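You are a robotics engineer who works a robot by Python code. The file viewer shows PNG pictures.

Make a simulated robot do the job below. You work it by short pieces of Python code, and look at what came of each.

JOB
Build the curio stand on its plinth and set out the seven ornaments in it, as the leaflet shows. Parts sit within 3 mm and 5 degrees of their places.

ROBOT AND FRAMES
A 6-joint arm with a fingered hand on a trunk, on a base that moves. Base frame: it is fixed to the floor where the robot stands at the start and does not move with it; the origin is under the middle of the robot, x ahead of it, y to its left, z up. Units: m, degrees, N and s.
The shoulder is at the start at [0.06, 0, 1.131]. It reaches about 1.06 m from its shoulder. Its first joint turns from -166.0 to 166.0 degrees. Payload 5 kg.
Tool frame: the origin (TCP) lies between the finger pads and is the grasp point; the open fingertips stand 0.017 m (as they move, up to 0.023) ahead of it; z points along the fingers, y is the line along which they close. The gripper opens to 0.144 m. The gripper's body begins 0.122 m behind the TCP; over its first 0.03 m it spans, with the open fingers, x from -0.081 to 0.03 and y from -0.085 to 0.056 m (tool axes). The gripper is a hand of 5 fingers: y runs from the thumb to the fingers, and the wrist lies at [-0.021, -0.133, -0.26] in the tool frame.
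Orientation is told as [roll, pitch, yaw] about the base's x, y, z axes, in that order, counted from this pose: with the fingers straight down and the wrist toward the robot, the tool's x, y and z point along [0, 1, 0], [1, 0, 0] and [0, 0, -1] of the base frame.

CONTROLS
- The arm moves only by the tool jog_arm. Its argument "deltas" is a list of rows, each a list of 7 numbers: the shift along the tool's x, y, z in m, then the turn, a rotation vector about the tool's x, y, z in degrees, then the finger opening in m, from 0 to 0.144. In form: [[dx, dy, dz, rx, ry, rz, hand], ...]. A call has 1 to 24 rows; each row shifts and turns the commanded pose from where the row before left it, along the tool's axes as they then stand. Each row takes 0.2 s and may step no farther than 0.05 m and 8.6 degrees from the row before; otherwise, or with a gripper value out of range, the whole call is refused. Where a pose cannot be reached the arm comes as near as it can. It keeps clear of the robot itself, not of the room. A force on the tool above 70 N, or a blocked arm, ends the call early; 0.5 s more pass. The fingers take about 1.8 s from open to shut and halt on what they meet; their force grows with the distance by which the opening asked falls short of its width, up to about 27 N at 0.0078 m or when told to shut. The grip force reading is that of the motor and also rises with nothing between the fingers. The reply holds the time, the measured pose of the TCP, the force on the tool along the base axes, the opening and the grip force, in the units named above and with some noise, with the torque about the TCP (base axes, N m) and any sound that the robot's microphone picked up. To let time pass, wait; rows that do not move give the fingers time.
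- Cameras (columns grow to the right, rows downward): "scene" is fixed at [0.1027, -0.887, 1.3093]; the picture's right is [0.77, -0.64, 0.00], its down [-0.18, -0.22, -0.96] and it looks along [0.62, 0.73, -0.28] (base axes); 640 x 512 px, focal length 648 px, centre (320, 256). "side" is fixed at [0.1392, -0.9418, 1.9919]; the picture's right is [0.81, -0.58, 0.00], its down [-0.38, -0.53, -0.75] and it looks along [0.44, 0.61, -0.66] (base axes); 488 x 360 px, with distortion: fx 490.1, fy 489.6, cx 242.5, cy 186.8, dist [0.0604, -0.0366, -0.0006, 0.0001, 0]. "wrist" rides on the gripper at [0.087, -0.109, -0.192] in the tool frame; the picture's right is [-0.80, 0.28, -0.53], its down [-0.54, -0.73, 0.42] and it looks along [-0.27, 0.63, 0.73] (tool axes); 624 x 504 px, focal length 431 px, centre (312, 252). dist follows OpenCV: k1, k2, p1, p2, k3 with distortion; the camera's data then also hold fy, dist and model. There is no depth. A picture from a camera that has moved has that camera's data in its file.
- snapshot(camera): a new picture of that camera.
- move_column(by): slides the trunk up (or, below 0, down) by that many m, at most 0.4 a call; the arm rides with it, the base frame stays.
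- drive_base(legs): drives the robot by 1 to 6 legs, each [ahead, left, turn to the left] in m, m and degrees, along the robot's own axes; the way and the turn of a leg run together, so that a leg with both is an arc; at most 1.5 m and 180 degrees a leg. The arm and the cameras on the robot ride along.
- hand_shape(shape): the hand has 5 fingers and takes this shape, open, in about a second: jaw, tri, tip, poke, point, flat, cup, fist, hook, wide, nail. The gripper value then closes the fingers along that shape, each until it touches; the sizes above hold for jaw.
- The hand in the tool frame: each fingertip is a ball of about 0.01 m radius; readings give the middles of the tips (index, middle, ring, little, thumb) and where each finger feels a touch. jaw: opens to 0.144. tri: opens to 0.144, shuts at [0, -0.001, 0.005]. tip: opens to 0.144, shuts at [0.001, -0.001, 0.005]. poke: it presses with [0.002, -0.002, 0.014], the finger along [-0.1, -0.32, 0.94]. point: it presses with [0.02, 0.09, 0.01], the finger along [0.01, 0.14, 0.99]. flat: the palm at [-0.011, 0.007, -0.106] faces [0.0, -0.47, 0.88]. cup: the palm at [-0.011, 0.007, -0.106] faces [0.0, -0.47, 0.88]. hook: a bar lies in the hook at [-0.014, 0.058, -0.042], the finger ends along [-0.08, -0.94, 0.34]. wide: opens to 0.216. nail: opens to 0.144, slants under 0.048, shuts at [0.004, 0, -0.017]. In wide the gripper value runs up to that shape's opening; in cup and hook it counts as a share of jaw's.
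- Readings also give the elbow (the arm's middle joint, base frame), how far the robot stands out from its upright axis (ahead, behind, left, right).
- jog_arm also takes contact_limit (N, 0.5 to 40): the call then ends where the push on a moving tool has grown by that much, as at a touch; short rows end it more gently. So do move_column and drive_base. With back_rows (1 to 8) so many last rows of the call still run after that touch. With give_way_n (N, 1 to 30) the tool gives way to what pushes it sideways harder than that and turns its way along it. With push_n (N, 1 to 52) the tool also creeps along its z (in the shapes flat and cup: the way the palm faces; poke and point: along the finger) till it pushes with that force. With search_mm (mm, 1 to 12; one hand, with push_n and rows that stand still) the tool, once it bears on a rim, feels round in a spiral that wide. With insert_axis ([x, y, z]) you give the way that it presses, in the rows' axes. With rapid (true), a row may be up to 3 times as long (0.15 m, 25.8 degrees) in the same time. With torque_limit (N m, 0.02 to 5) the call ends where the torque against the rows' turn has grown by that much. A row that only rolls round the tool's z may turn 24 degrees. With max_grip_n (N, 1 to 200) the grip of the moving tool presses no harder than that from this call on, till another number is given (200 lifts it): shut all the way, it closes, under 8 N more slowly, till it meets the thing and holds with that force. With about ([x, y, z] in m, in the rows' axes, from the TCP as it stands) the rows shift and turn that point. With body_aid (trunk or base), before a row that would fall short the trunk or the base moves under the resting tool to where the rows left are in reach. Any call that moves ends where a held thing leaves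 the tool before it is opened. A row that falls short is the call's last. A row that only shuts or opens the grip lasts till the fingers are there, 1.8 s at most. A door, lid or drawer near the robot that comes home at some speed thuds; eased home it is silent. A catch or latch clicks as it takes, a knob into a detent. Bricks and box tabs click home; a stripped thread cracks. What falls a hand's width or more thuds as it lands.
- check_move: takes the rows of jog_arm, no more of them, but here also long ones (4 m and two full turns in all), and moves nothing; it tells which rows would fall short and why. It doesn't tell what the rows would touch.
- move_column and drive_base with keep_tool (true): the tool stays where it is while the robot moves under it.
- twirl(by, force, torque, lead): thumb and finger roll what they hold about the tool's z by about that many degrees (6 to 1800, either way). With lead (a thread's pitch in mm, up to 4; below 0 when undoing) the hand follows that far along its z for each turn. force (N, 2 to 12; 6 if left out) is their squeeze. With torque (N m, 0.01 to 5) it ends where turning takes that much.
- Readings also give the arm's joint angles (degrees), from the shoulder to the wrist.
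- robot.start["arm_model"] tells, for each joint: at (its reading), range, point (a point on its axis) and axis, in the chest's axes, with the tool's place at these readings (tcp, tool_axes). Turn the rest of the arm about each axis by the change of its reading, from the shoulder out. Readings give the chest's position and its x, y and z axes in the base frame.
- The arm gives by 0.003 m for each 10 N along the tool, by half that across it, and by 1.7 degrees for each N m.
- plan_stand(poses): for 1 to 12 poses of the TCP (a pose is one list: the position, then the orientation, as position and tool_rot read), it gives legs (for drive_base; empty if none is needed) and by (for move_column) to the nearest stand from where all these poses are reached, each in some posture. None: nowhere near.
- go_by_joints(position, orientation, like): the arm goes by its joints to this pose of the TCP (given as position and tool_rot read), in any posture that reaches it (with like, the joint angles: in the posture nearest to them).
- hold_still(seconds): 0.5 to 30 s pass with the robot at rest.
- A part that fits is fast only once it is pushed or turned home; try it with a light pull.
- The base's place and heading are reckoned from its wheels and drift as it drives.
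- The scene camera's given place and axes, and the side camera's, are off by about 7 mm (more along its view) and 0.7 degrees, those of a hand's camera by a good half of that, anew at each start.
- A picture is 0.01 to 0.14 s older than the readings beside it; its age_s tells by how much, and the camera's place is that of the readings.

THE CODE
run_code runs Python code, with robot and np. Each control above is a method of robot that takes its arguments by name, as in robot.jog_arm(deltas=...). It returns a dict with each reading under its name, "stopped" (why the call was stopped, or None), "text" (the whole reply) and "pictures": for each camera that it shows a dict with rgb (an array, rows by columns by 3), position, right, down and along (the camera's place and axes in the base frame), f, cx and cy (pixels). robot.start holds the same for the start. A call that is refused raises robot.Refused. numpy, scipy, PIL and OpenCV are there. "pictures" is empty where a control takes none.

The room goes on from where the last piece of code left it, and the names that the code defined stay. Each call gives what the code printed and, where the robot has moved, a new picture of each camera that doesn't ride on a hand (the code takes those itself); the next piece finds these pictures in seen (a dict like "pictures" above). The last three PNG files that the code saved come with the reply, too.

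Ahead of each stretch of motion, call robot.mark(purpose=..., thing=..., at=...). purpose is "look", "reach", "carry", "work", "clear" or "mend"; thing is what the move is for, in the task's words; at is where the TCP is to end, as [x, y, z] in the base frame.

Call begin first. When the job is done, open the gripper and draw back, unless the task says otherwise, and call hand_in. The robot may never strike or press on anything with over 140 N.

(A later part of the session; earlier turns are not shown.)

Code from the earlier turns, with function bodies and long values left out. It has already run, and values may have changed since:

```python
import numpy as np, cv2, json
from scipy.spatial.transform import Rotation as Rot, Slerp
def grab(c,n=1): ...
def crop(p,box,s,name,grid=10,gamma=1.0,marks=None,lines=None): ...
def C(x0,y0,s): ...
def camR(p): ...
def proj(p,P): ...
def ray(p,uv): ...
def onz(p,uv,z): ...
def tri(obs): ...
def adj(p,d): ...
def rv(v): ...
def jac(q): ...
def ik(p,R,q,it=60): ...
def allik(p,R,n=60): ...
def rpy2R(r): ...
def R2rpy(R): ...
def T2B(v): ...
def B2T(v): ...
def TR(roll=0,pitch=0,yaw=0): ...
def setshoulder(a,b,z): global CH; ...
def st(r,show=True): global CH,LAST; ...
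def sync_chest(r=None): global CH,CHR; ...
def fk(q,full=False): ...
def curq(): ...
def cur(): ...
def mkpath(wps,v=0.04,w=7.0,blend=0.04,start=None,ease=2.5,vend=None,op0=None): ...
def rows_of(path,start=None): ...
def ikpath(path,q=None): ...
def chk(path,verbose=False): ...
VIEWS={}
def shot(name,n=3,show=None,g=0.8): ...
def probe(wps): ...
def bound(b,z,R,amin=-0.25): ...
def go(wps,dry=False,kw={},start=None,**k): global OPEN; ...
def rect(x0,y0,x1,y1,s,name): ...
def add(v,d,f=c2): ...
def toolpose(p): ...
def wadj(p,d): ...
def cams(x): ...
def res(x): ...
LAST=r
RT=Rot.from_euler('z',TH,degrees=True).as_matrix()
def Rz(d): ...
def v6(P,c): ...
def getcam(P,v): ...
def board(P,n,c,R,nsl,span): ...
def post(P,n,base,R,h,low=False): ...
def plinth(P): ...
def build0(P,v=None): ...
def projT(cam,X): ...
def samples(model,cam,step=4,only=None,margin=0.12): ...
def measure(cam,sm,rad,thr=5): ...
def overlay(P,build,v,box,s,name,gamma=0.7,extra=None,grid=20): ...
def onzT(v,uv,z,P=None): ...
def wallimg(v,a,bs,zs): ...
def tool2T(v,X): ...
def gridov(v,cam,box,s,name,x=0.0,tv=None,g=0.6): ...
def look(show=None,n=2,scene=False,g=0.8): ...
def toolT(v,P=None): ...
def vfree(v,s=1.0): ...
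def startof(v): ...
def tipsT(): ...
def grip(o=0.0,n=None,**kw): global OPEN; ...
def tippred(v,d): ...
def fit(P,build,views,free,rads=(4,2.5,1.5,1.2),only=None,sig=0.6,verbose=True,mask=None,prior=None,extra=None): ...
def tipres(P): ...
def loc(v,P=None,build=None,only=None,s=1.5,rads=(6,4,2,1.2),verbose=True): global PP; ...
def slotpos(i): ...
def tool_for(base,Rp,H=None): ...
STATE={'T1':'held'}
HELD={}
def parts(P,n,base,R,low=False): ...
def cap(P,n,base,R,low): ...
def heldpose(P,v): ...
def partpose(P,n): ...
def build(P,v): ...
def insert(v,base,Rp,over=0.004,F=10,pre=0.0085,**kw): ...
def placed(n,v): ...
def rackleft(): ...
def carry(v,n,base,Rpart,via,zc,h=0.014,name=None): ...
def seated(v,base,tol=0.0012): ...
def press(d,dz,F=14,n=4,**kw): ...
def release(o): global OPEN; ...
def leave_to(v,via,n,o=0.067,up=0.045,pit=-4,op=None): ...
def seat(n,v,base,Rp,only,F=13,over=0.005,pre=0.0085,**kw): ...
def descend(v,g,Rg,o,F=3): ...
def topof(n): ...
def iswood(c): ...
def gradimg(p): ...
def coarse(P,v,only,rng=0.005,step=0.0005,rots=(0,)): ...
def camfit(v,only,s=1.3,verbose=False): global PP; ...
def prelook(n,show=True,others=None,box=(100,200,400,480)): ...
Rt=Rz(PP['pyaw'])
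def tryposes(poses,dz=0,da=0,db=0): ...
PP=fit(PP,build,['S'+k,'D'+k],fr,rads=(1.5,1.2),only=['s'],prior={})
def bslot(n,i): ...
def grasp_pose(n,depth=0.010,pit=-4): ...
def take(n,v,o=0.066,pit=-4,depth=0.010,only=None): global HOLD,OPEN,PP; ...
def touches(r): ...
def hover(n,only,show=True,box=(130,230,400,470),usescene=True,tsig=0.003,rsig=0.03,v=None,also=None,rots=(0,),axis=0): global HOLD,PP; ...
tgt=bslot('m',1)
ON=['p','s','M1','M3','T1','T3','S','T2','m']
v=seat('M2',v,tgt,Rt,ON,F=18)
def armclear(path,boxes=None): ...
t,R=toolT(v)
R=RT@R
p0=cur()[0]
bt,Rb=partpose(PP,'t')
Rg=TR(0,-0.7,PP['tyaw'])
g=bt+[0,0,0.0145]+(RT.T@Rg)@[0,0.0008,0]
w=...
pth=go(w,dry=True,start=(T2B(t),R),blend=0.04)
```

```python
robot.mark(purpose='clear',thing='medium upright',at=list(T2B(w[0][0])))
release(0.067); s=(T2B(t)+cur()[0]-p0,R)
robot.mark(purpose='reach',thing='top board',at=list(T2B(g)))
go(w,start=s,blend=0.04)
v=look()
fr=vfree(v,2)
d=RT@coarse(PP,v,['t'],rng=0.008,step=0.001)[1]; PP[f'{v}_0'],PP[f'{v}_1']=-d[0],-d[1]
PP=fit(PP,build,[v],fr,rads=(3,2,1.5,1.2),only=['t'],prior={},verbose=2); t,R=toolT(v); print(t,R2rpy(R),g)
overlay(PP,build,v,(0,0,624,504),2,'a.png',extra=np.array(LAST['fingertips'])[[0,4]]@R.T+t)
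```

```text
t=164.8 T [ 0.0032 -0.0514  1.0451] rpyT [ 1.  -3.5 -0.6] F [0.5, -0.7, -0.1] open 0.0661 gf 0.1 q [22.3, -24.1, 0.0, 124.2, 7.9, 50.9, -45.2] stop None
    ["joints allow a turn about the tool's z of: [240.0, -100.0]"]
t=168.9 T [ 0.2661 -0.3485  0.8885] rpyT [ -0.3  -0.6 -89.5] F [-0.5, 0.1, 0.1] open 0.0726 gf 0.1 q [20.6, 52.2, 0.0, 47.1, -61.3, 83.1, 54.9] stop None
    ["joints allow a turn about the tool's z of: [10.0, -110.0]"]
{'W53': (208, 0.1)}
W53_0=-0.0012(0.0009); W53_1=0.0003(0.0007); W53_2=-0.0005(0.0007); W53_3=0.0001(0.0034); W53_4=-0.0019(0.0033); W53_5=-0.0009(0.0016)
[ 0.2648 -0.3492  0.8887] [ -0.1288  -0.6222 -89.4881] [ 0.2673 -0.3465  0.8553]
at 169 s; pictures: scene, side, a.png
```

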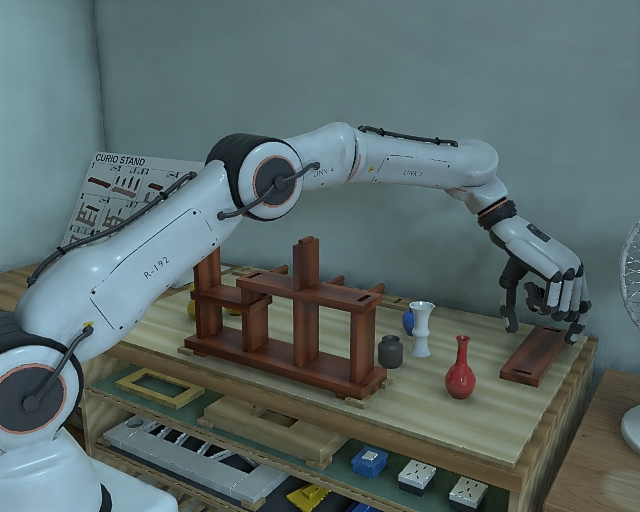

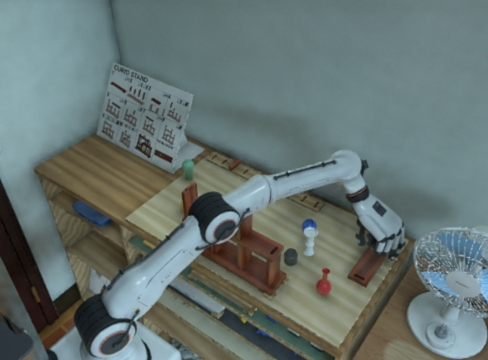

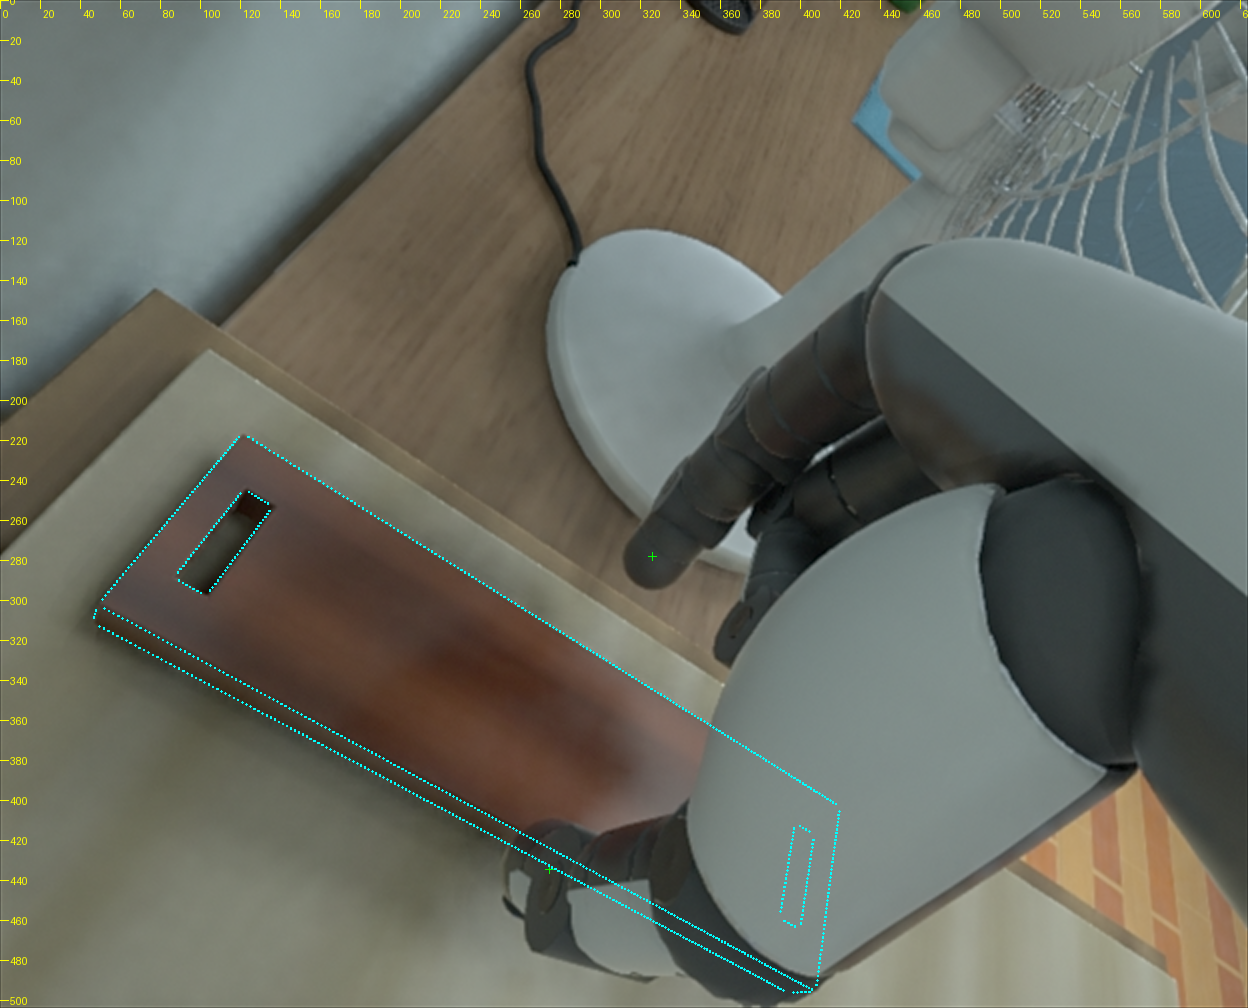

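```python
r=descend(v,g,Rg,0.074)
r=grip(0.0)
v=look(); camfit(v,['t'],verbose=True)
t,R=toolT(v); b,Rp=partpose(PP,'t'); HOLD=(R.T@(b-t),R.T@Rp); tc=touches(LAST); print(t,HOLD[0],[(R@x+t-b)@Rp for x in tc])
assert len(tc)==2
STATE['t']='held'
tops=np.array([topof(n) for n in ['T2','M2']]); print(tops)
tgt=tops.mean(0)+[0,0,0.001]; tp,Rp=tool_for(tgt+[0,0,0.014],Rt); print(R2rpy(RT.T@Rp))
w=[(t+[0,0,0.03],RT@R,0),(t+[-0.01,0.02,0.14],RT@R,0),(np.array([0.17,-0.12,1.105]),TR(0,-0.7,-40),0),(tp+[0.004,0,0.03],Rp,0),(tp,Rp,0)]
pth=go(w,start=startof(v),blend=0.04,v=0.035,w=6,ease=3,dry=True); print(armclear(pth))
robot.mark(purpose='carry',thing='top board',at=list(T2B(tp-[0,0,0.014])))
go(w,start=startof(v),blend=0.04,v=0.035,w=6,ease=3)
ON=['p','s','M1','M3','T1','T3','S','T2','m','M2']
v=hover('t',ON,box=(0,150,480,504),rots=(-0.5,0,0.5))
```

```text
t=171.1 T [ 0.2696 -0.3464  0.8561] rpyT [ -0.2  -0.4 -90. ] F [0.0, -0.1, 1.8] open 0.0729 gf 0.1 q [20.3, 54.2, 0.0, 48.2, -61.0, 80.7, 58.4] stop None
    ['touch: [-, -, -, -, [0.0051, -0.0539, 0.0168]]', "joints allow a turn about the tool's z of: [10.0, -120.0]"]
t=171.8 T [ 0.2697 -0.3462  0.8564] rpyT [ -0.2  -0.4 -90. ] F [-0.9, 1.0, 3.7] open 0.0609 gf 0.0 q [20.3, 54.2, 0.0, 48.1, -61.0, 80.7, 58.3] stop None
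    ['mean force: [-0.24, 0.31, 3.03]', 'touch: [[0.0027, 0.0403, 0.0151], -, -, -, [0.0053, -0.0478, 0.0164]]', "joints allow a turn about the tool's z of: [10.0, -120.0]"]
   tips [[-0.0004, 0.0402, 0.0061], [0.0006, -0.0432, 0.0037]] torque [0.08, 0.01, 0.02]
{'W54': (198, 0.1)}

[ 0.2686 -0.3461  0.856 ] [-0.0013 -0.0005  0.0151] [array([0.0408, 0.0039, 0.0004]), array([-0.0473,  0.0068, -0.0017])]
[[ 0.0024  0.1483  1.0572]
 [ 0.0023 -0.0518  1.0569]]
[-0.1877 -0.4915 -0.2897]
rows 23 margin [144.  58.  28.  99.  69. 114.] maxstep [2. 7. 9. 4. 6. 6.] err 0.0 qend [  1. -26. 119. -15.  58. -17.]
23 None
(np.float64(0.053), 0, 'M2')
t=177.5 T [0.0008 0.0505 1.0862] rpyT [-0.4 -0.5 -0.4] F [0.3, 0.3, 1.5] open 0.0002 gf 27.1 q [1.3, -25.8, 0.0, 118.5, -15.3, 58.1, -16.6] stop None
    ["joints allow a turn about the tool's z of: [130.0, -110.0]"]
{'W55': (408, 0.27), 'S55': (554, 0.17), 'D55': (163, 0.21)}
h55_0=0.0008(0.0004); h55_1=-0.0004(0.0002); h55_2=-0.0011(0.0008); h55_3=-0.0054(0.0072); h55_4=-0.0050(0.0163); h55_5=0.0006(0.0034)
tool [0.0021 0.0513 1.0853] [-0.36 -0.51 -0.23] part [0.0052 0.048  1.0691] [-0.49 -0.26  0.47] hold [-0.0031  0.0029  0.0162] coarse [ 0.0025 -0.0015  0.    ] 0.5
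at 178 s; pictures: scene, side, a.png, b.png
```

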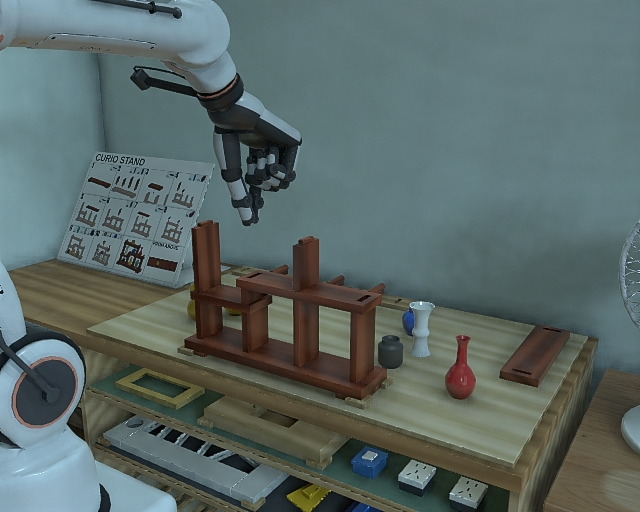

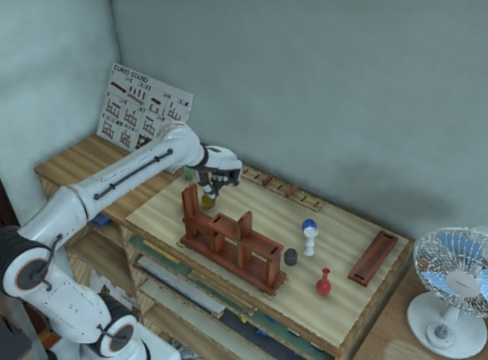

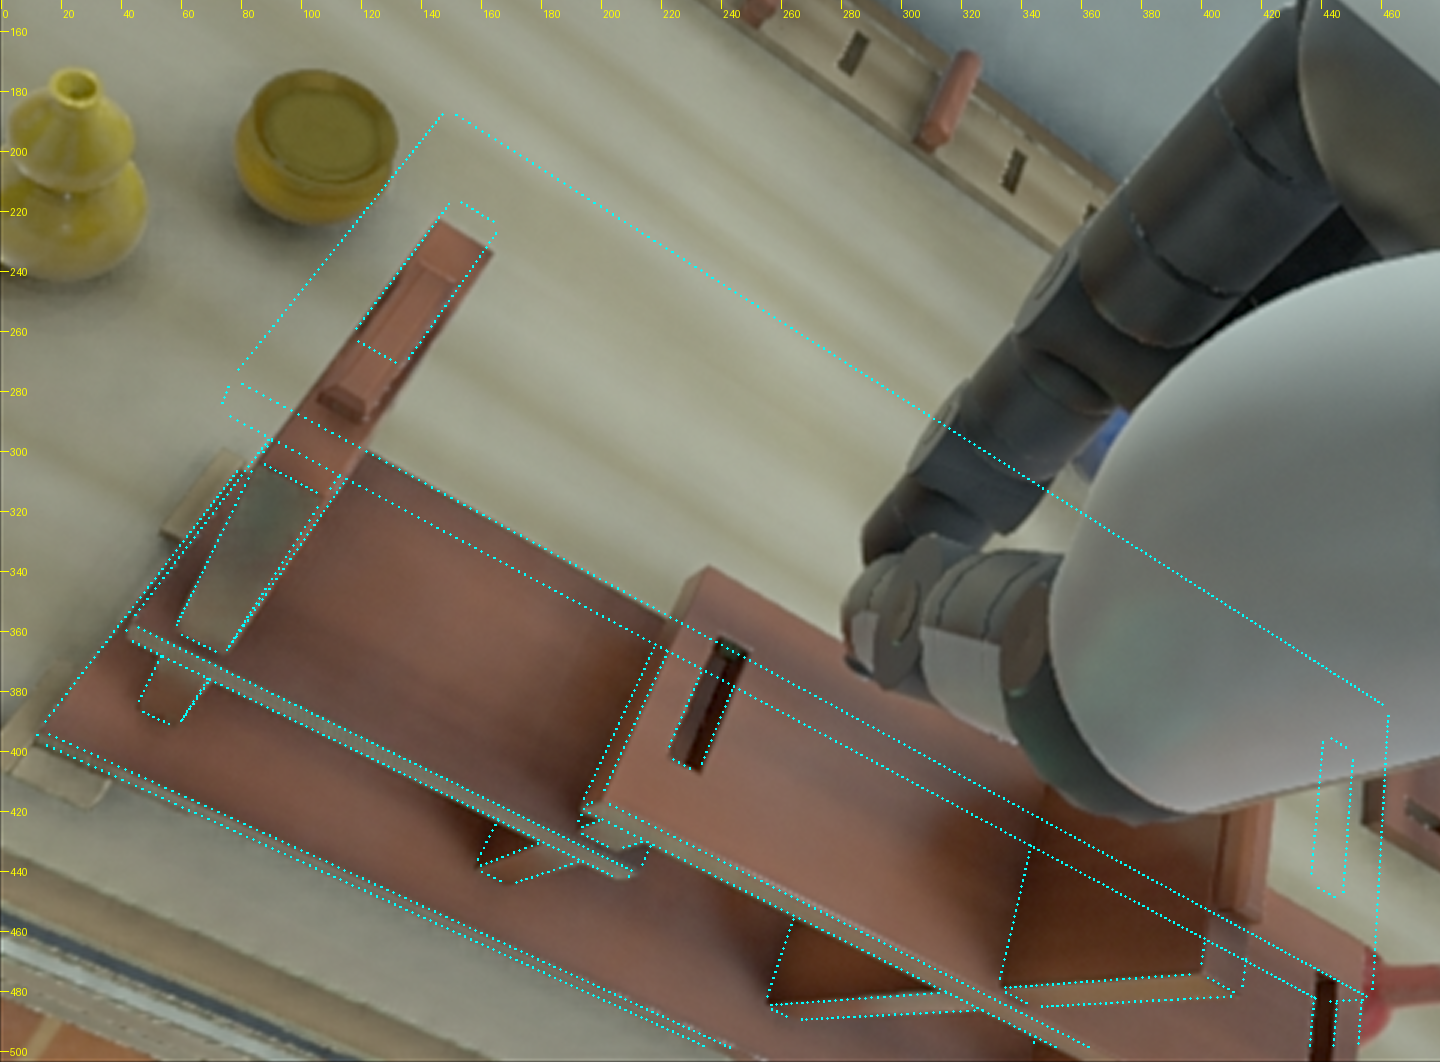

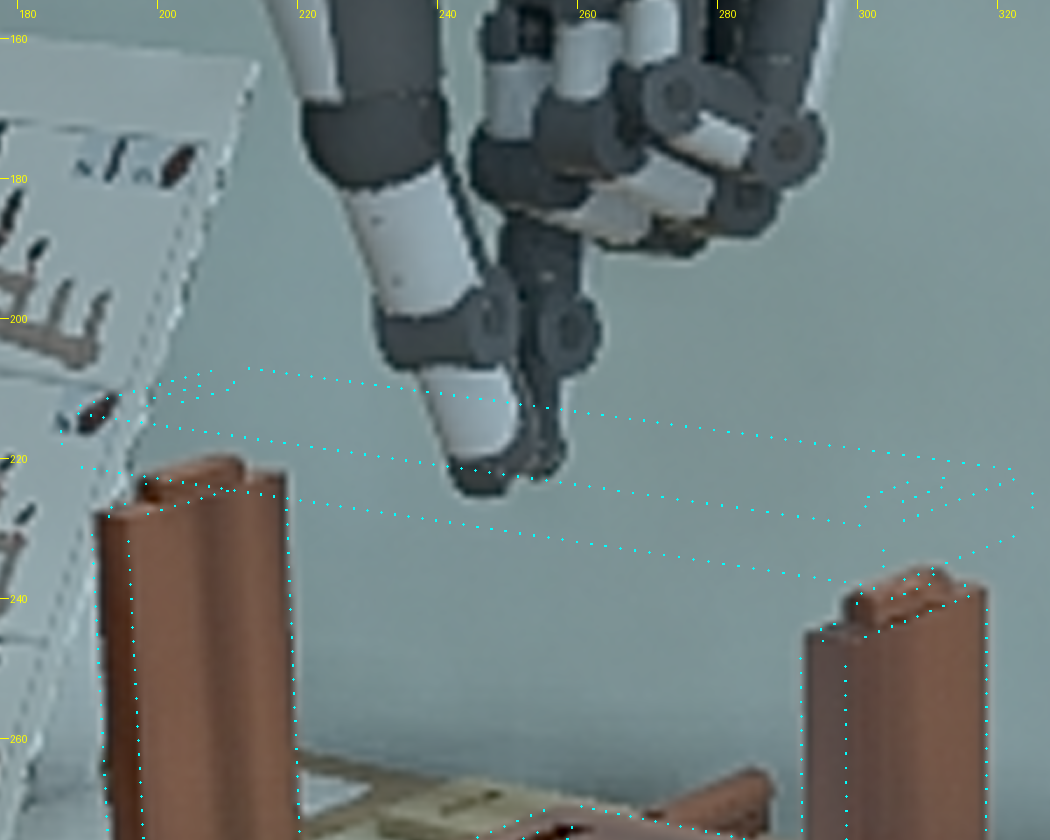

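```python
del STATE['t']; del HELD['55']
camfit(v,ON)
robot.mark(purpose='mend',thing='top board',at=list(T2B(g)))
t,R=toolT(v)
go([(np.array([0.07,-0.02,1.105]),TR(0,-0.7,-25),0.012),(np.array([0.16,-0.19,1.08]),TR(0,-0.7,-69),0.028)],start=startof(v),blend=0.04)
v=look(scene=True); VIEWS['S'+v[1:]]=grab('scene',8); print(v,LAST['fingertips'])
camfit(v,['t'],verbose=True)
g=bt+[0,0,0.0165]+(RT.T@Rg)@[0,0.0008,0]
vside=v
go([(g+[0,0,0.10],Rg,0.074),(g+[0,0,0.033],Rg,0.074)],start=startof(v),blend=0.04)
v=look(scene=True); k=v[1:]
fr={'ta':0.003,'tb':0.003,'tyaw':2}; pr={x:PP[x] for x in fr}
PP=fit(PP,build,['S'+k,'D'+k],fr,rads=(2,1.5,1.2),only=['t'],prior=pr); print(pr)
camfit(v,['t'],verbose=True); t,R=toolT(v); print(t,R2rpy(R))
overlay(PP,build,v,(0,0,624,504),2,'a.png',extra=np.array(LAST['fingertips'])[[0,4]]@R.T+t)
```

```text
t=181.1 T [ 0.1602 -0.1917  1.0813] rpyT [  0.2  -0.7 -68.9] F [0.2, 0.1, -0.3] open 0.0293 gf 0.1 q [12.1, 12.6, 0.0, 81.1, -56.1, 79.4, 42.5] stop None
    ["joints allow a turn about the tool's z of: [60.0, -140.0]"]
W56 [[0.0008, 0.0233, 0.0053], [-0.012, -0.0046, -0.0669], [-0.0358, -0.01, -0.0792], [-0.0507, -0.0107, -0.0883], [0.0003, -0.0243, 0.0045]]
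{'W56': (188, 0.1)}

t=183.6 T [ 0.2662 -0.3475  0.8909] rpyT [ -0.4  -0.7 -89.7] F [0.5, -0.4, -0.4] open 0.0713 gf 0.0 q [20.4, 52.6, 0.0, 46.2, -61.8, 84.1, 54.6] stop None
    ["joints allow a turn about the tool's z of: [10.0, -110.0]"]
{'S57': (60, 0.15), 'D57': (21, 0.22)}
ta=0.2671(0.0004); tb=-0.3457(0.0002); tyaw=-89.8012(0.2283)
{'ta': np.float64(0.2672600949721859), 'tb': np.float64(-0.3456886334537243), 'tyaw': np.float64(-89.75255802704183)}
{'W57': (202, 0.11)}

[ 0.2657 -0.3478  0.8898] [ -0.2755  -0.7788 -89.7712]
at 184 s; pictures: scene, side, a.png
```

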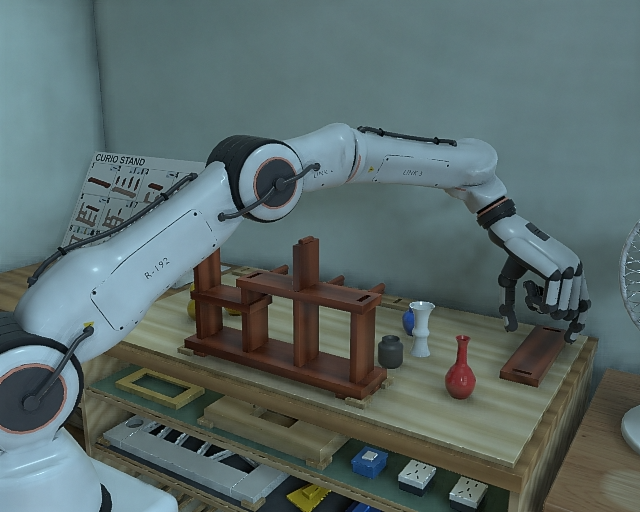

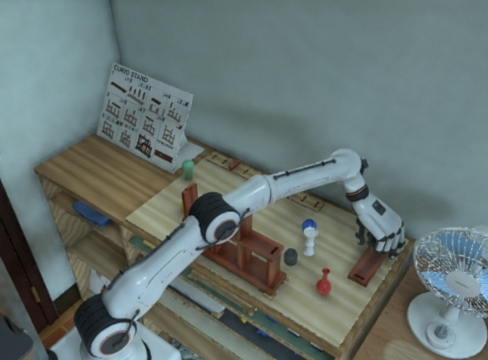

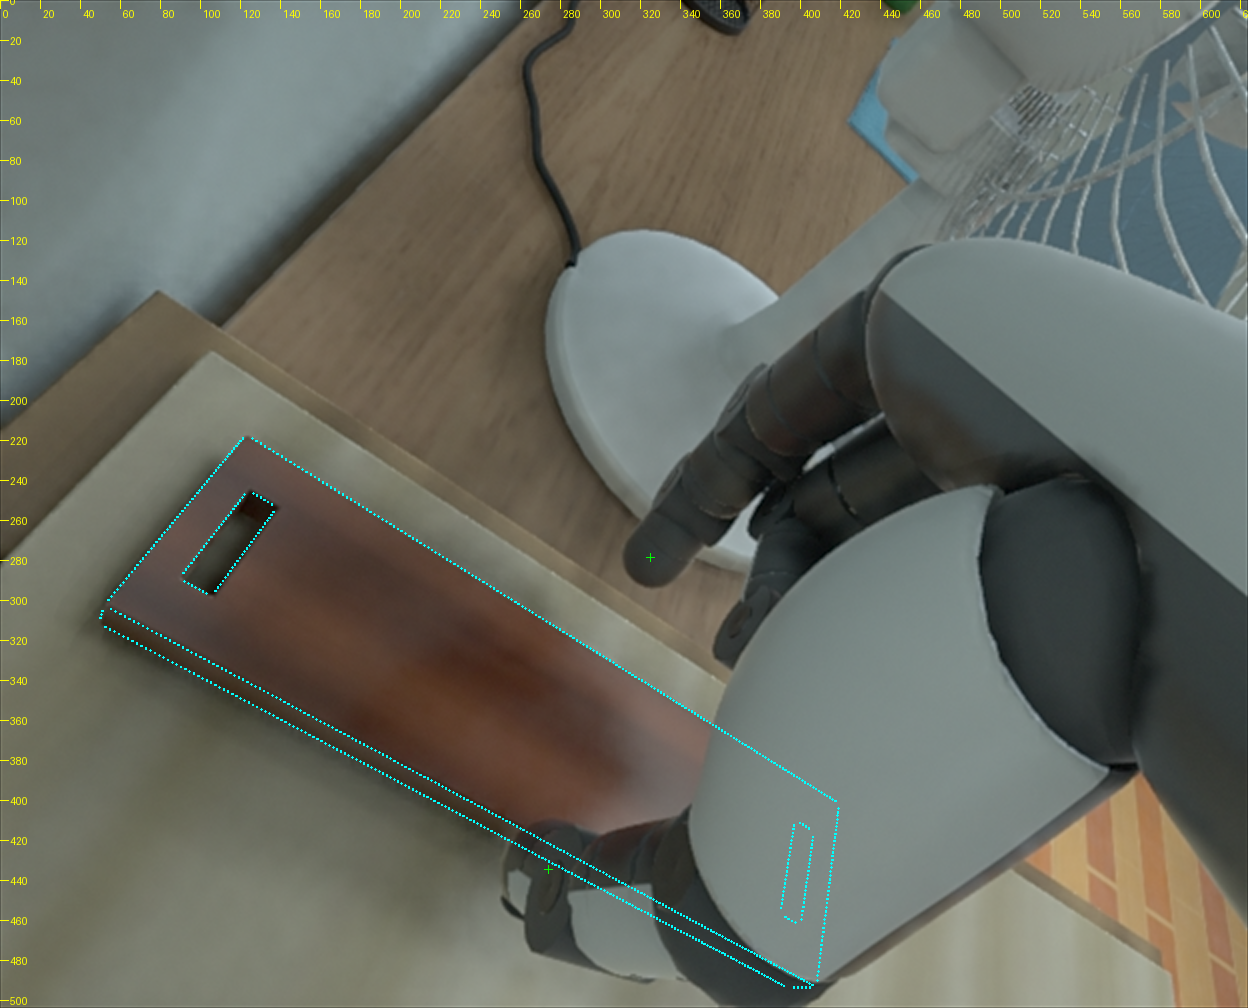

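```python
def firm():
    tc=touches(LAST); return LAST['gripper_force']>15 and len(tc)==2 and max(x[2] for x in tc)<0.011 and LAST['opening']>0.04
g=bt+[0,0,0.0158]+(RT.T@Rg)@[0,0.0008,0]
r=descend(v,g,Rg,0.074)
r=grip(0.0)
if not firm(): r=st(robot.jog_arm(deltas=[[0,0,-0.0007,0,0,0,0]]+[[0,0,0,0,0,0,0]]*3))
print(firm())
v=look(); camfit(v,['t'],verbose=True)
t,R=toolT(v); b,Rp=partpose(PP,'t'); HOLD=(R.T@(b-t),R.T@Rp); tc=touches(LAST); print(t,HOLD[0],[(R@x+t-b)@Rp for x in tc])
```

```text
t=185.7 T [ 0.2698 -0.3468  0.8569] rpyT [ -0.1  -0.5 -89.7] F [0.4, 0.6, -0.3] open 0.0713 gf 0.0 q [20.4, 53.5, 0.0, 49.3, -60.8, 79.8, 58.9] stop None
    ["joints allow a turn about the tool's z of: [10.0, -120.0]"]
t=187.2 T [ 0.2696 -0.3468  0.857 ] rpyT [  0.   -0.4 -89.7] F [0.7, 0.5, -0.2] open 0.0531 gf 26.9 q [20.4, 53.4, 0.0, 49.4, -60.8, 79.7, 59.0] stop None
    ['mean force: [-0.29, 0.23, 0.14]', 'touch: [[-0.0001, 0.0299, 0.0055], -, -, -, [0.0001, -0.03, 0.0045]]', "joints allow a turn about the tool's z of: [10.0, -120.0]"]
   tips [[-0.0002, 0.0367, 0.0058], [-0.0006, -0.0378, 0.0034]] torque [0.0, 0.02, -0.01]
True
{'W58': (204, 0.1)}

[ 0.2671 -0.3464  0.8558] [-0.     -0.0009  0.015 ] [array([ 0.0307, -0.0002,  0.0098]), array([-0.0292,  0.0002,  0.0102])]
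at 187 s; pictures: scene, side
```

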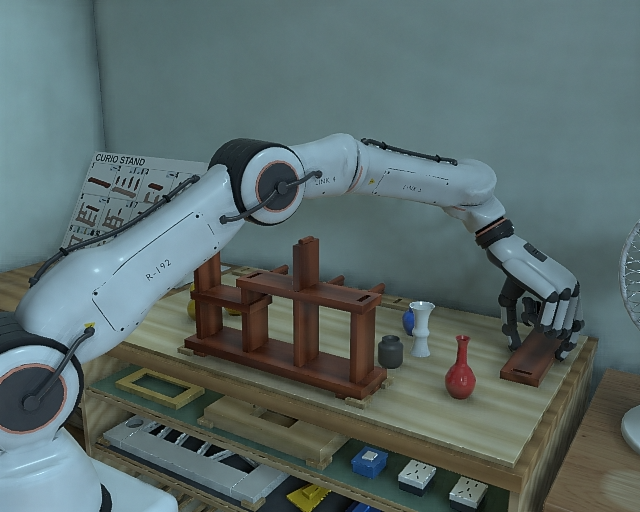

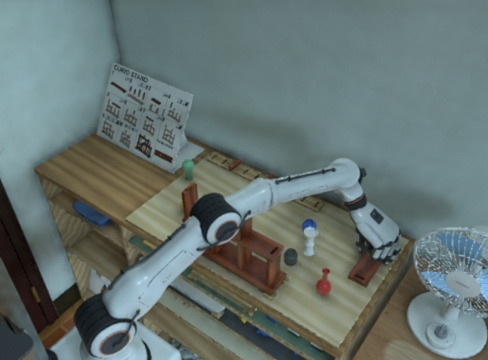

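```python
STATE['t']='held'
tgt=tops.mean(0)+[0,0,0.001]; tp,Rp=tool_for(tgt+[0,0,0.015],Rt)
w=[(t+[0,0,0.03],RT@R,0),(t+[-0.01,0.02,0.14],RT@R,0),(np.array([0.17,-0.12,1.105]),TR(0,-0.7,-40),0),(tp+[0.004,0,0.03],Rp,0),(tp,Rp,0)]
robot.mark(purpose='carry',thing='top board',at=list(T2B(tp-[0,0,0.015])))
go(w,start=startof(v),blend=0.04,v=0.035,w=6,ease=3)
assert firm()
v=hover('t',ON,box=(0,150,480,504),rots=(-0.5,0,0.5)); print(tgt)
```

```text
t=193.0 T [0.0018 0.0476 1.0884] rpyT [ 0.3 -0.3 -0.1] F [-0.7, -0.5, -1.3] open 0.052 gf 26.8 q [2.2, -25.6, 0.0, 118.1, -14.1, 58.5, -17.9] stop None
    ['touch: [[0.0014, 0.0306, 0.006], -, -, -, [0.0012, -0.0293, 0.0036]]', "joints allow a turn about the tool's z of: [130.0, -110.0]"]
{'W59': (526, 0.27), 'S59': (634, 0.18), 'D59': (200, 0.16), 'x': (1, 1.6)}
h59_0=-0.0008(0.0001); h59_1=0.0012(0.0001); h59_2=0.0021(0.0001); h59_3=0.0027(0.0016); h59_4=0.0174(0.0024); h59_5=0.0009(0.0011)
tool [0.0048 0.05   1.087 ] [ 0.11  0.54 -0.24] part [0.0043 0.0505 1.0716] [ 0.21  2.12 -0.46] hold [ 0.0005 -0.0003  0.0154] coarse [0.     0.0005 0.    ] -0.5
[0.0023 0.0482 1.058 ]
at 193 s; pictures: scene, side, a.png, b.png
```

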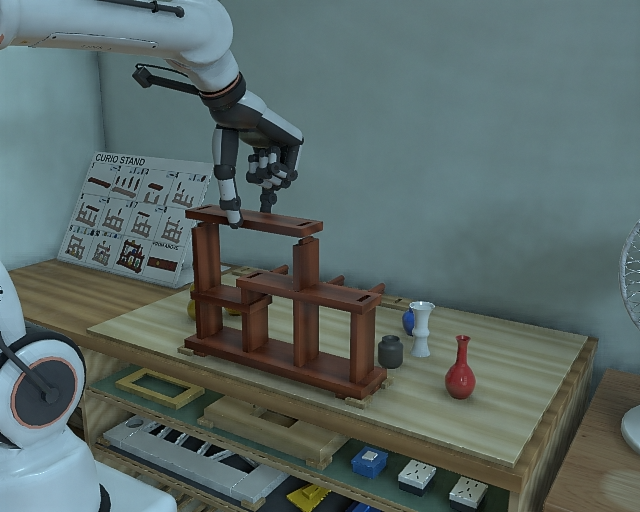

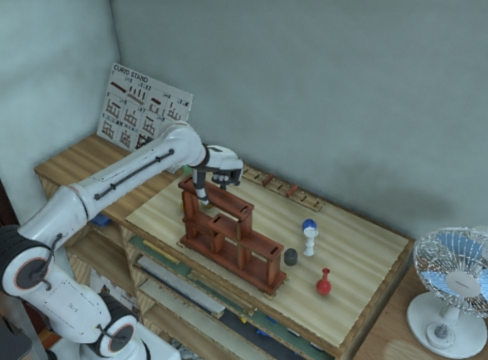

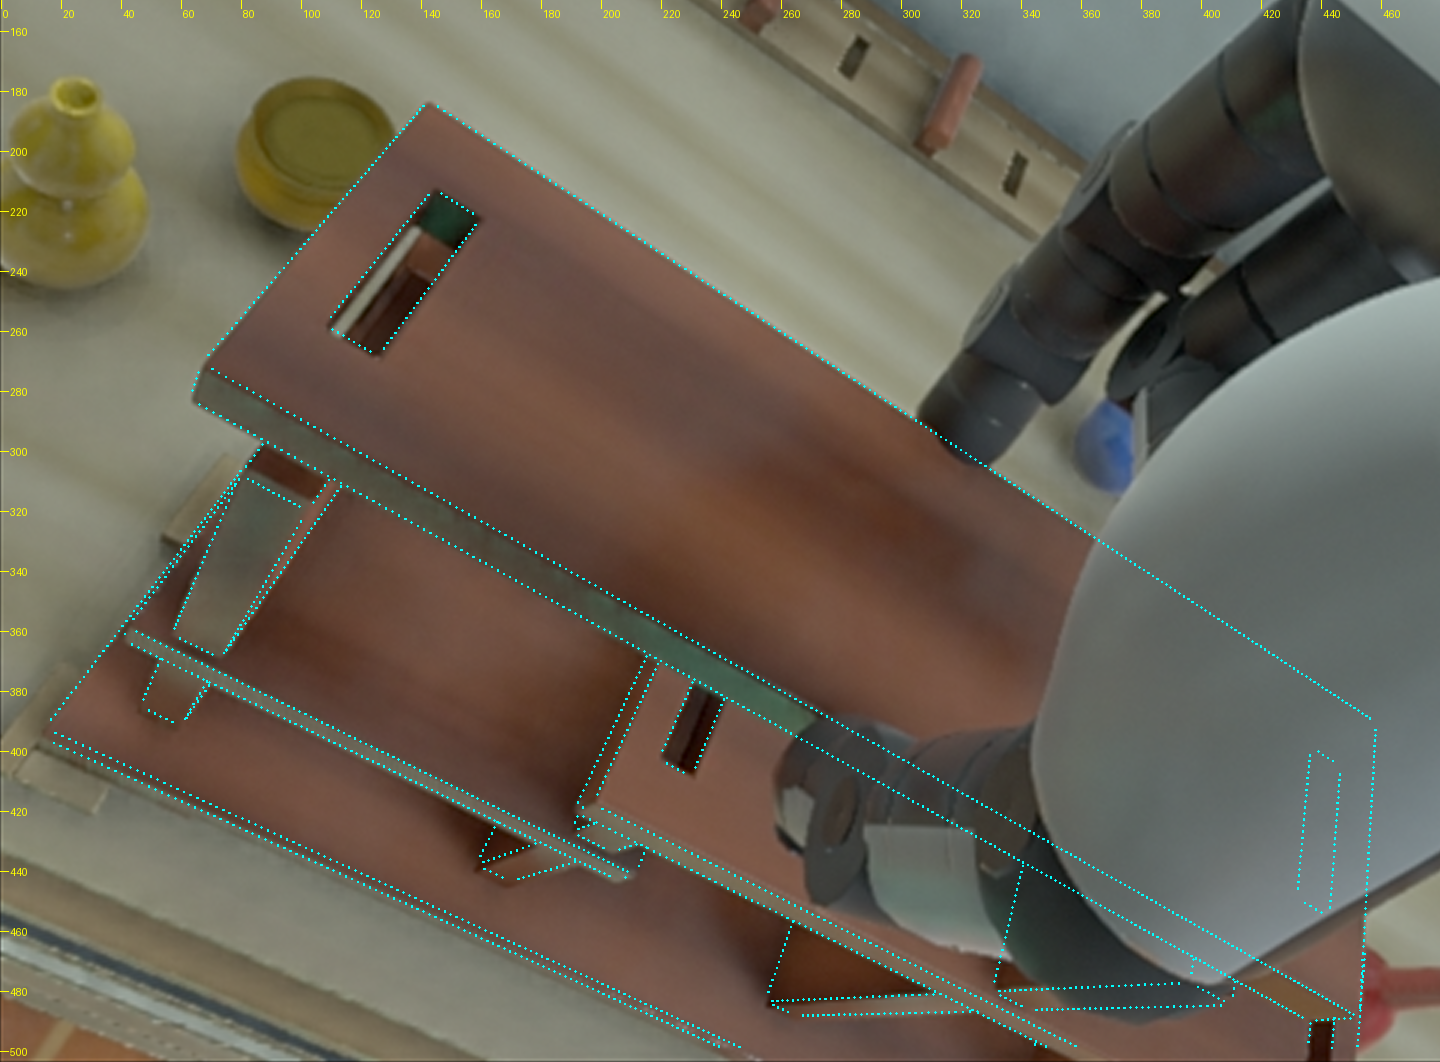

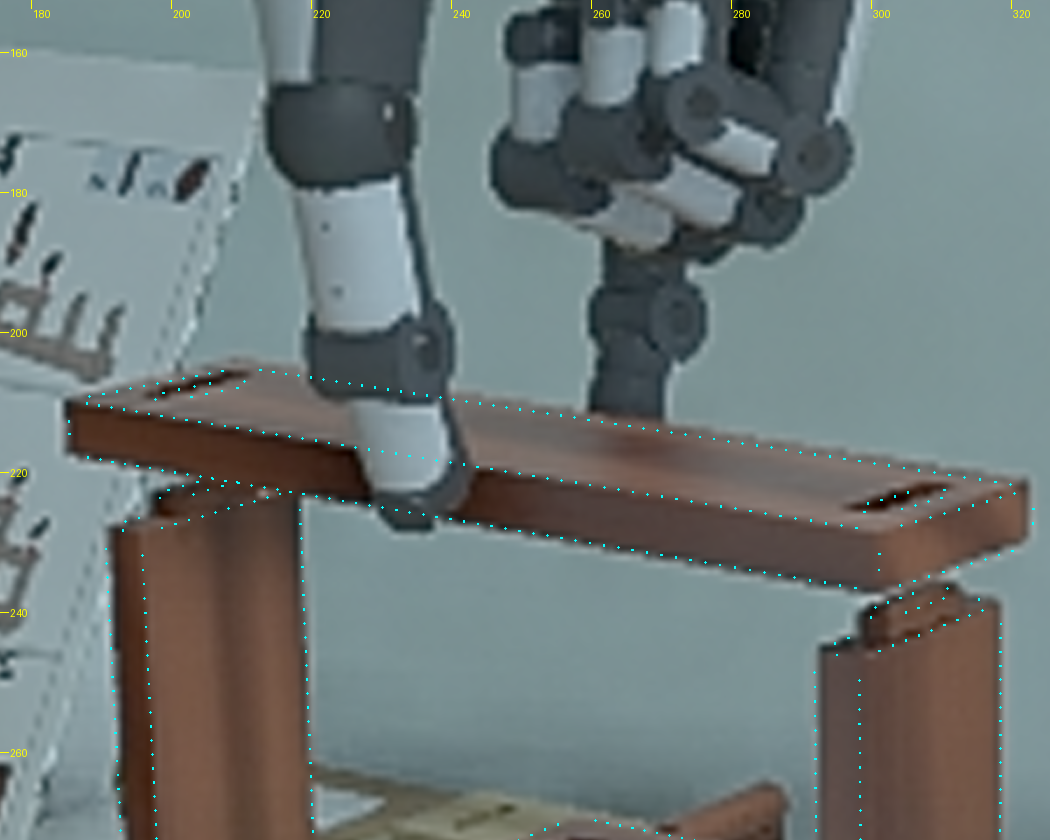

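```python
k=v[1:]
for i in range(6): PP[f'{v}_{i}']=PP[f'W55_{i}']; PP[f'h{k}_{i}']=0.
print(v6(PP,'W55'))
t,R=toolT(v); H0=(np.array([0.0008,-0.0002,0.0145]),(rpy2R([0,-0.5,0])).T)
HELD[k]=('t',t+R@H0[0],R@H0[1])
fr=vfree(v,0.5); fr.update({f'h{k}_{i}':(0.002 if i<3 else 0.012) for i in range(6)})
pr={f'{v}_{i}':PP[f'W55_{i}'] for i in range(6)}
PP=fit(PP,build,[v,'S'+k,'D'+k],fr,rads=(2,1.5,1.2,1.2),only=ON+['t'],prior=pr,verbose=2)
t,R=toolT(v); _,b,Rp=heldpose(PP,v); HOLD=(R.T@(b-t),R.T@Rp)
print('tool',t,R2rpy(R).round(2),'part',b,Rot.from_matrix(Rp).as_euler('xyz',degrees=True).round(2),'hold',HOLD[0])
overlay(PP,build,v,(0,150,480,504),3,'a.png'); overlay(PP,build,'S'+k,(175,180,335,290),7,'b.png')
```

```text
[ 0.0001  0.0001 -0.0017 -0.0015  0.0024 -0.002 ]
{'W59': (422, 0.2), 'S59': (636, 0.18), 'D59': (200, 0.24)}
W59_0=0.0005(0.0003); W59_1=0.0010(0.0002); W59_2=-0.0012(0.0002); W59_3=-0.0037(0.0006); W59_4=0.0046(0.0007); W59_5=-0.0021(0.0007); h59_0=-0.0005(0.0002); h59_1=0.0000(0.0001); h59_2=0.0000(0.0001); h59_3=0.0033(0.0015); h59_4=0.0264(0.0024); h59_5=-0.0023(0.0012)
tool [0.0019 0.0499 1.0874] [ 0.16 -0.11 -0.21] part [0.0013 0.0504 1.0726] [ 0.43  1.74 -0.33] hold [ 0.0004 -0.0006  0.0149]
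at 193 s; pictures: a.png, b.png
```

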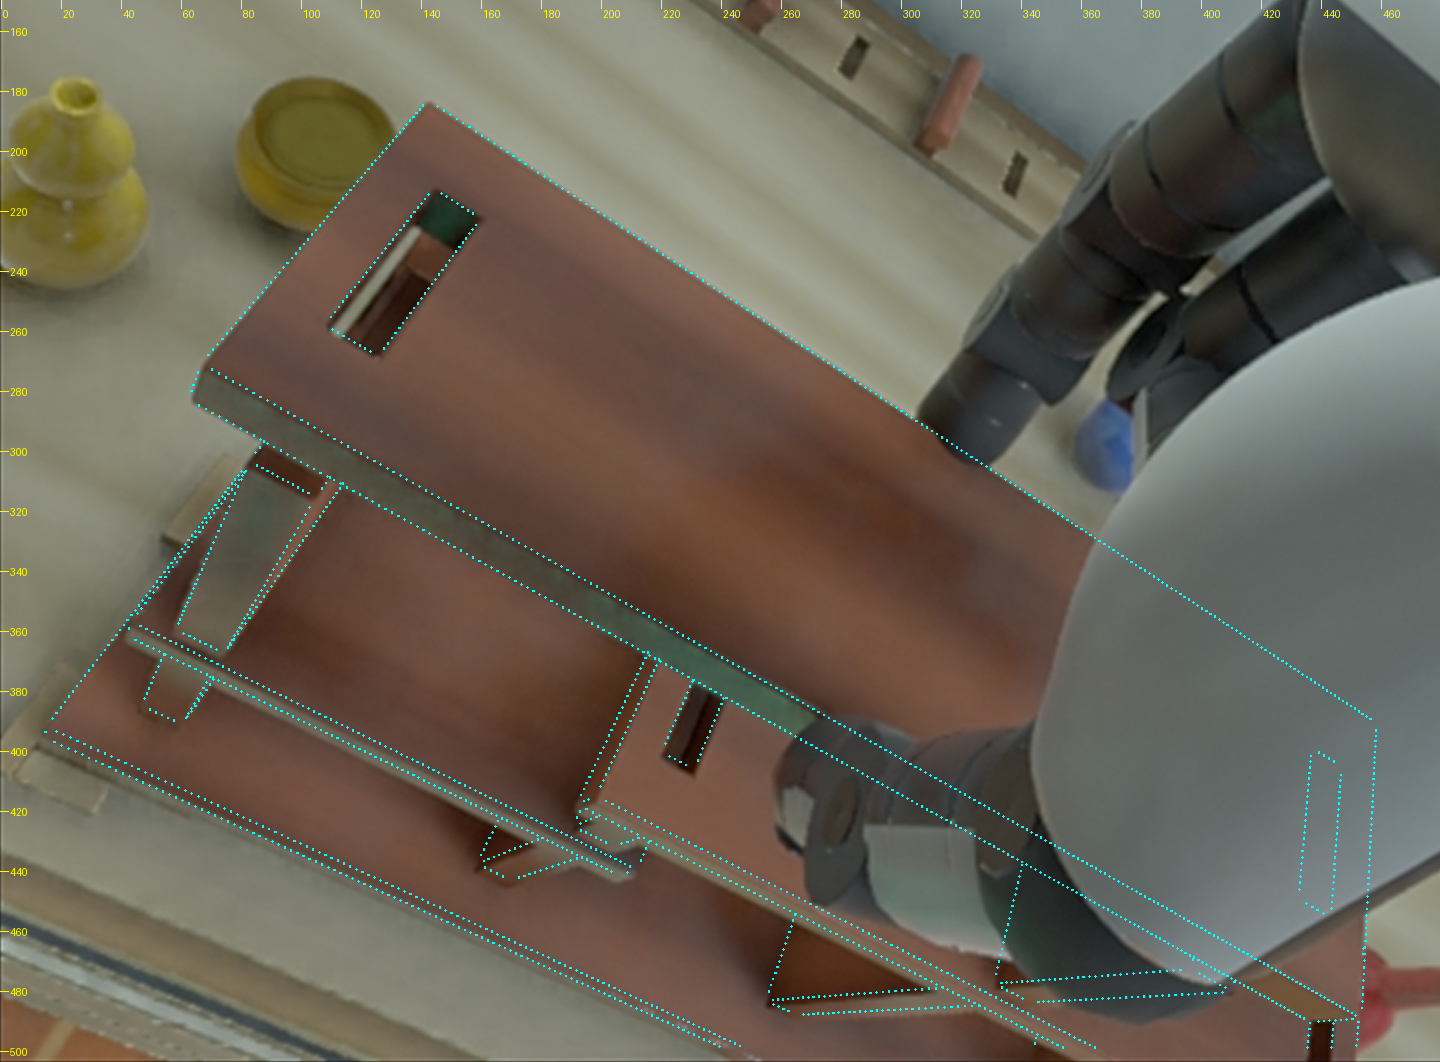

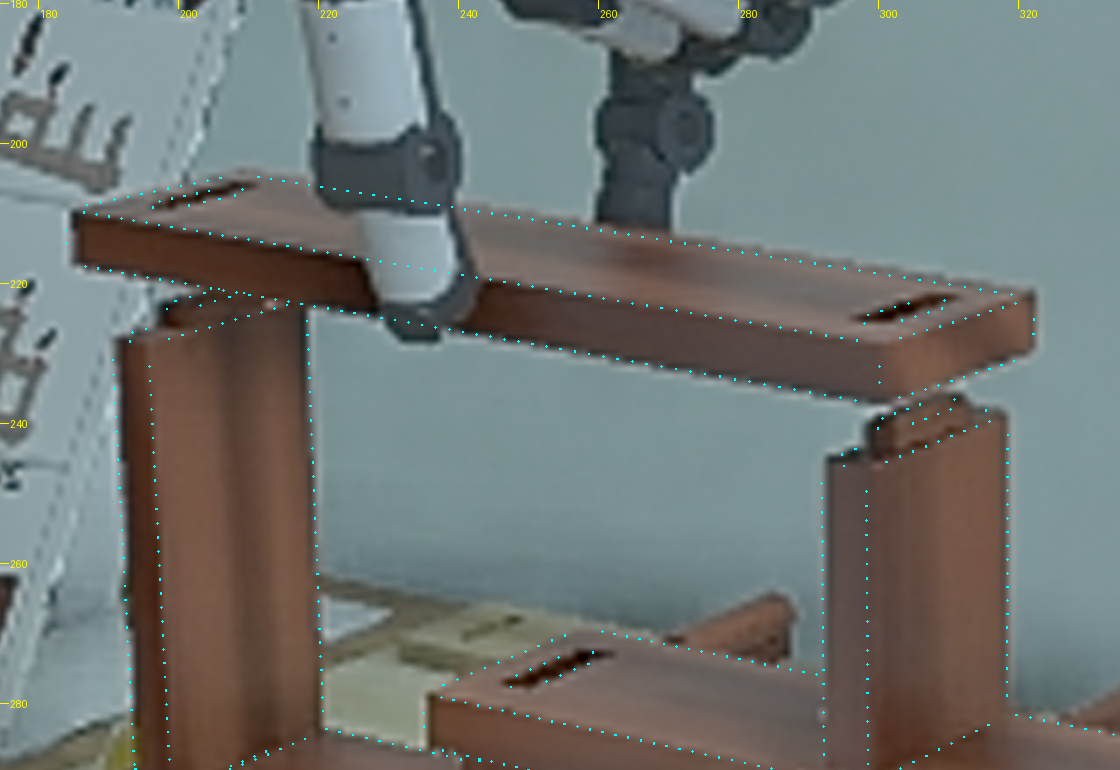

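```python
def refine(views,names,heldview=None,ts=0.0008,rs=0.006,rads=(3,2,1.5,1.2),only=None):
    global PP
    fr={}
    for w in views:
        if w[0]=='W': fr.update(vfree(w,1.0))
    for n in names: fr.update({f'q{n}_{i}':(ts if i<3 else rs) for i in range(6)})
    if heldview: fr.update({f'h{heldview[1:]}_{i}':(0.003 if i<3 else 0.015) for i in range(6)})
    PP=fit(PP,build,views,fr,rads=rads,only=only or ON,prior={},verbose=False)
    for n in names:
        b,R=partpose(PP,n); print(n,b,Rot.from_matrix(R).as_euler('xyz',degrees=True).round(2),'top' if n[0] in 'TMS' else '',topof(n) if n[0] in 'TMS' else '')
    for w in views:
        if w[0]=='W': print(w,v6(PP,w))
refine(['W55','W59','S55','S59','D55'],['s','m','T2','M2','S','M1','M3','T1','T3'],heldview='W59',only=ON+['t'])
t,R=toolT(v); _,b,Rp=heldpose(PP,v); HOLD=(R.T@(b-t),R.T@Rp)
print('tool',t,R2rpy(R).round(2),'part',b,Rot.from_matrix(Rp).as_euler('xyz',degrees=True).round(2),'hold',HOLD[0])
overlay(PP,build,v,(0,150,480,504),3,'a.png'); overlay(PP,build,'W55',(0,150,480,504),3,'b.png')
```

```text
s [0.0005 0.099  0.9352] [ 0.39  0.09 -0.2 ]  
m [ 0.0007 -0.0526  0.9754] [ 0.05 -0.06  0.11]  
T2 [0.0014 0.1476 0.948 ] [-0.11  0.33  0.35] top [0.0021 0.1479 1.0578]
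M2 [ 0.0013 -0.0525  0.9882] [0.24 0.04 0.18] top [ 0.0014 -0.0528  1.0577]
S [0.0009 0.0473 0.948 ] [ 0.06 -0.04  0.06] top [0.0009 0.0473 0.9739]
M1 [0.0018 0.1482 0.864 ] [-0.24  0.07 -0.15] top [0.0019 0.1484 0.9335]
M3 [0.0005 0.0474 0.8644] [ 0.23 -0.03 -0.  ] top [0.0005 0.0471 0.934 ]
T1 [ 0.0007 -0.0526  0.8645] [ 0.08  0.2  -0.54] top [ 0.0011 -0.0527  0.9743]
T3 [ 0.0021 -0.1518  0.864 ] [-0.01 -0.02 -0.33] top [ 0.002  -0.1518  0.9738]
W55 [ 0.0005 -0.0009  0.0006 -0.002   0.0086 -0.0002]
W59 [ 0.0013 -0.0002  0.0004 -0.0023  0.0068 -0.0006]
tool [0.0022 0.0491 1.0886] [ 0.28 -0.02 -0.12] part [0.0021 0.0496 1.0729] [ 0.22  1.28 -0.42] hold [ 0.0005 -0.0001  0.0157]
at 193 s; pictures: a.png, b.png
```

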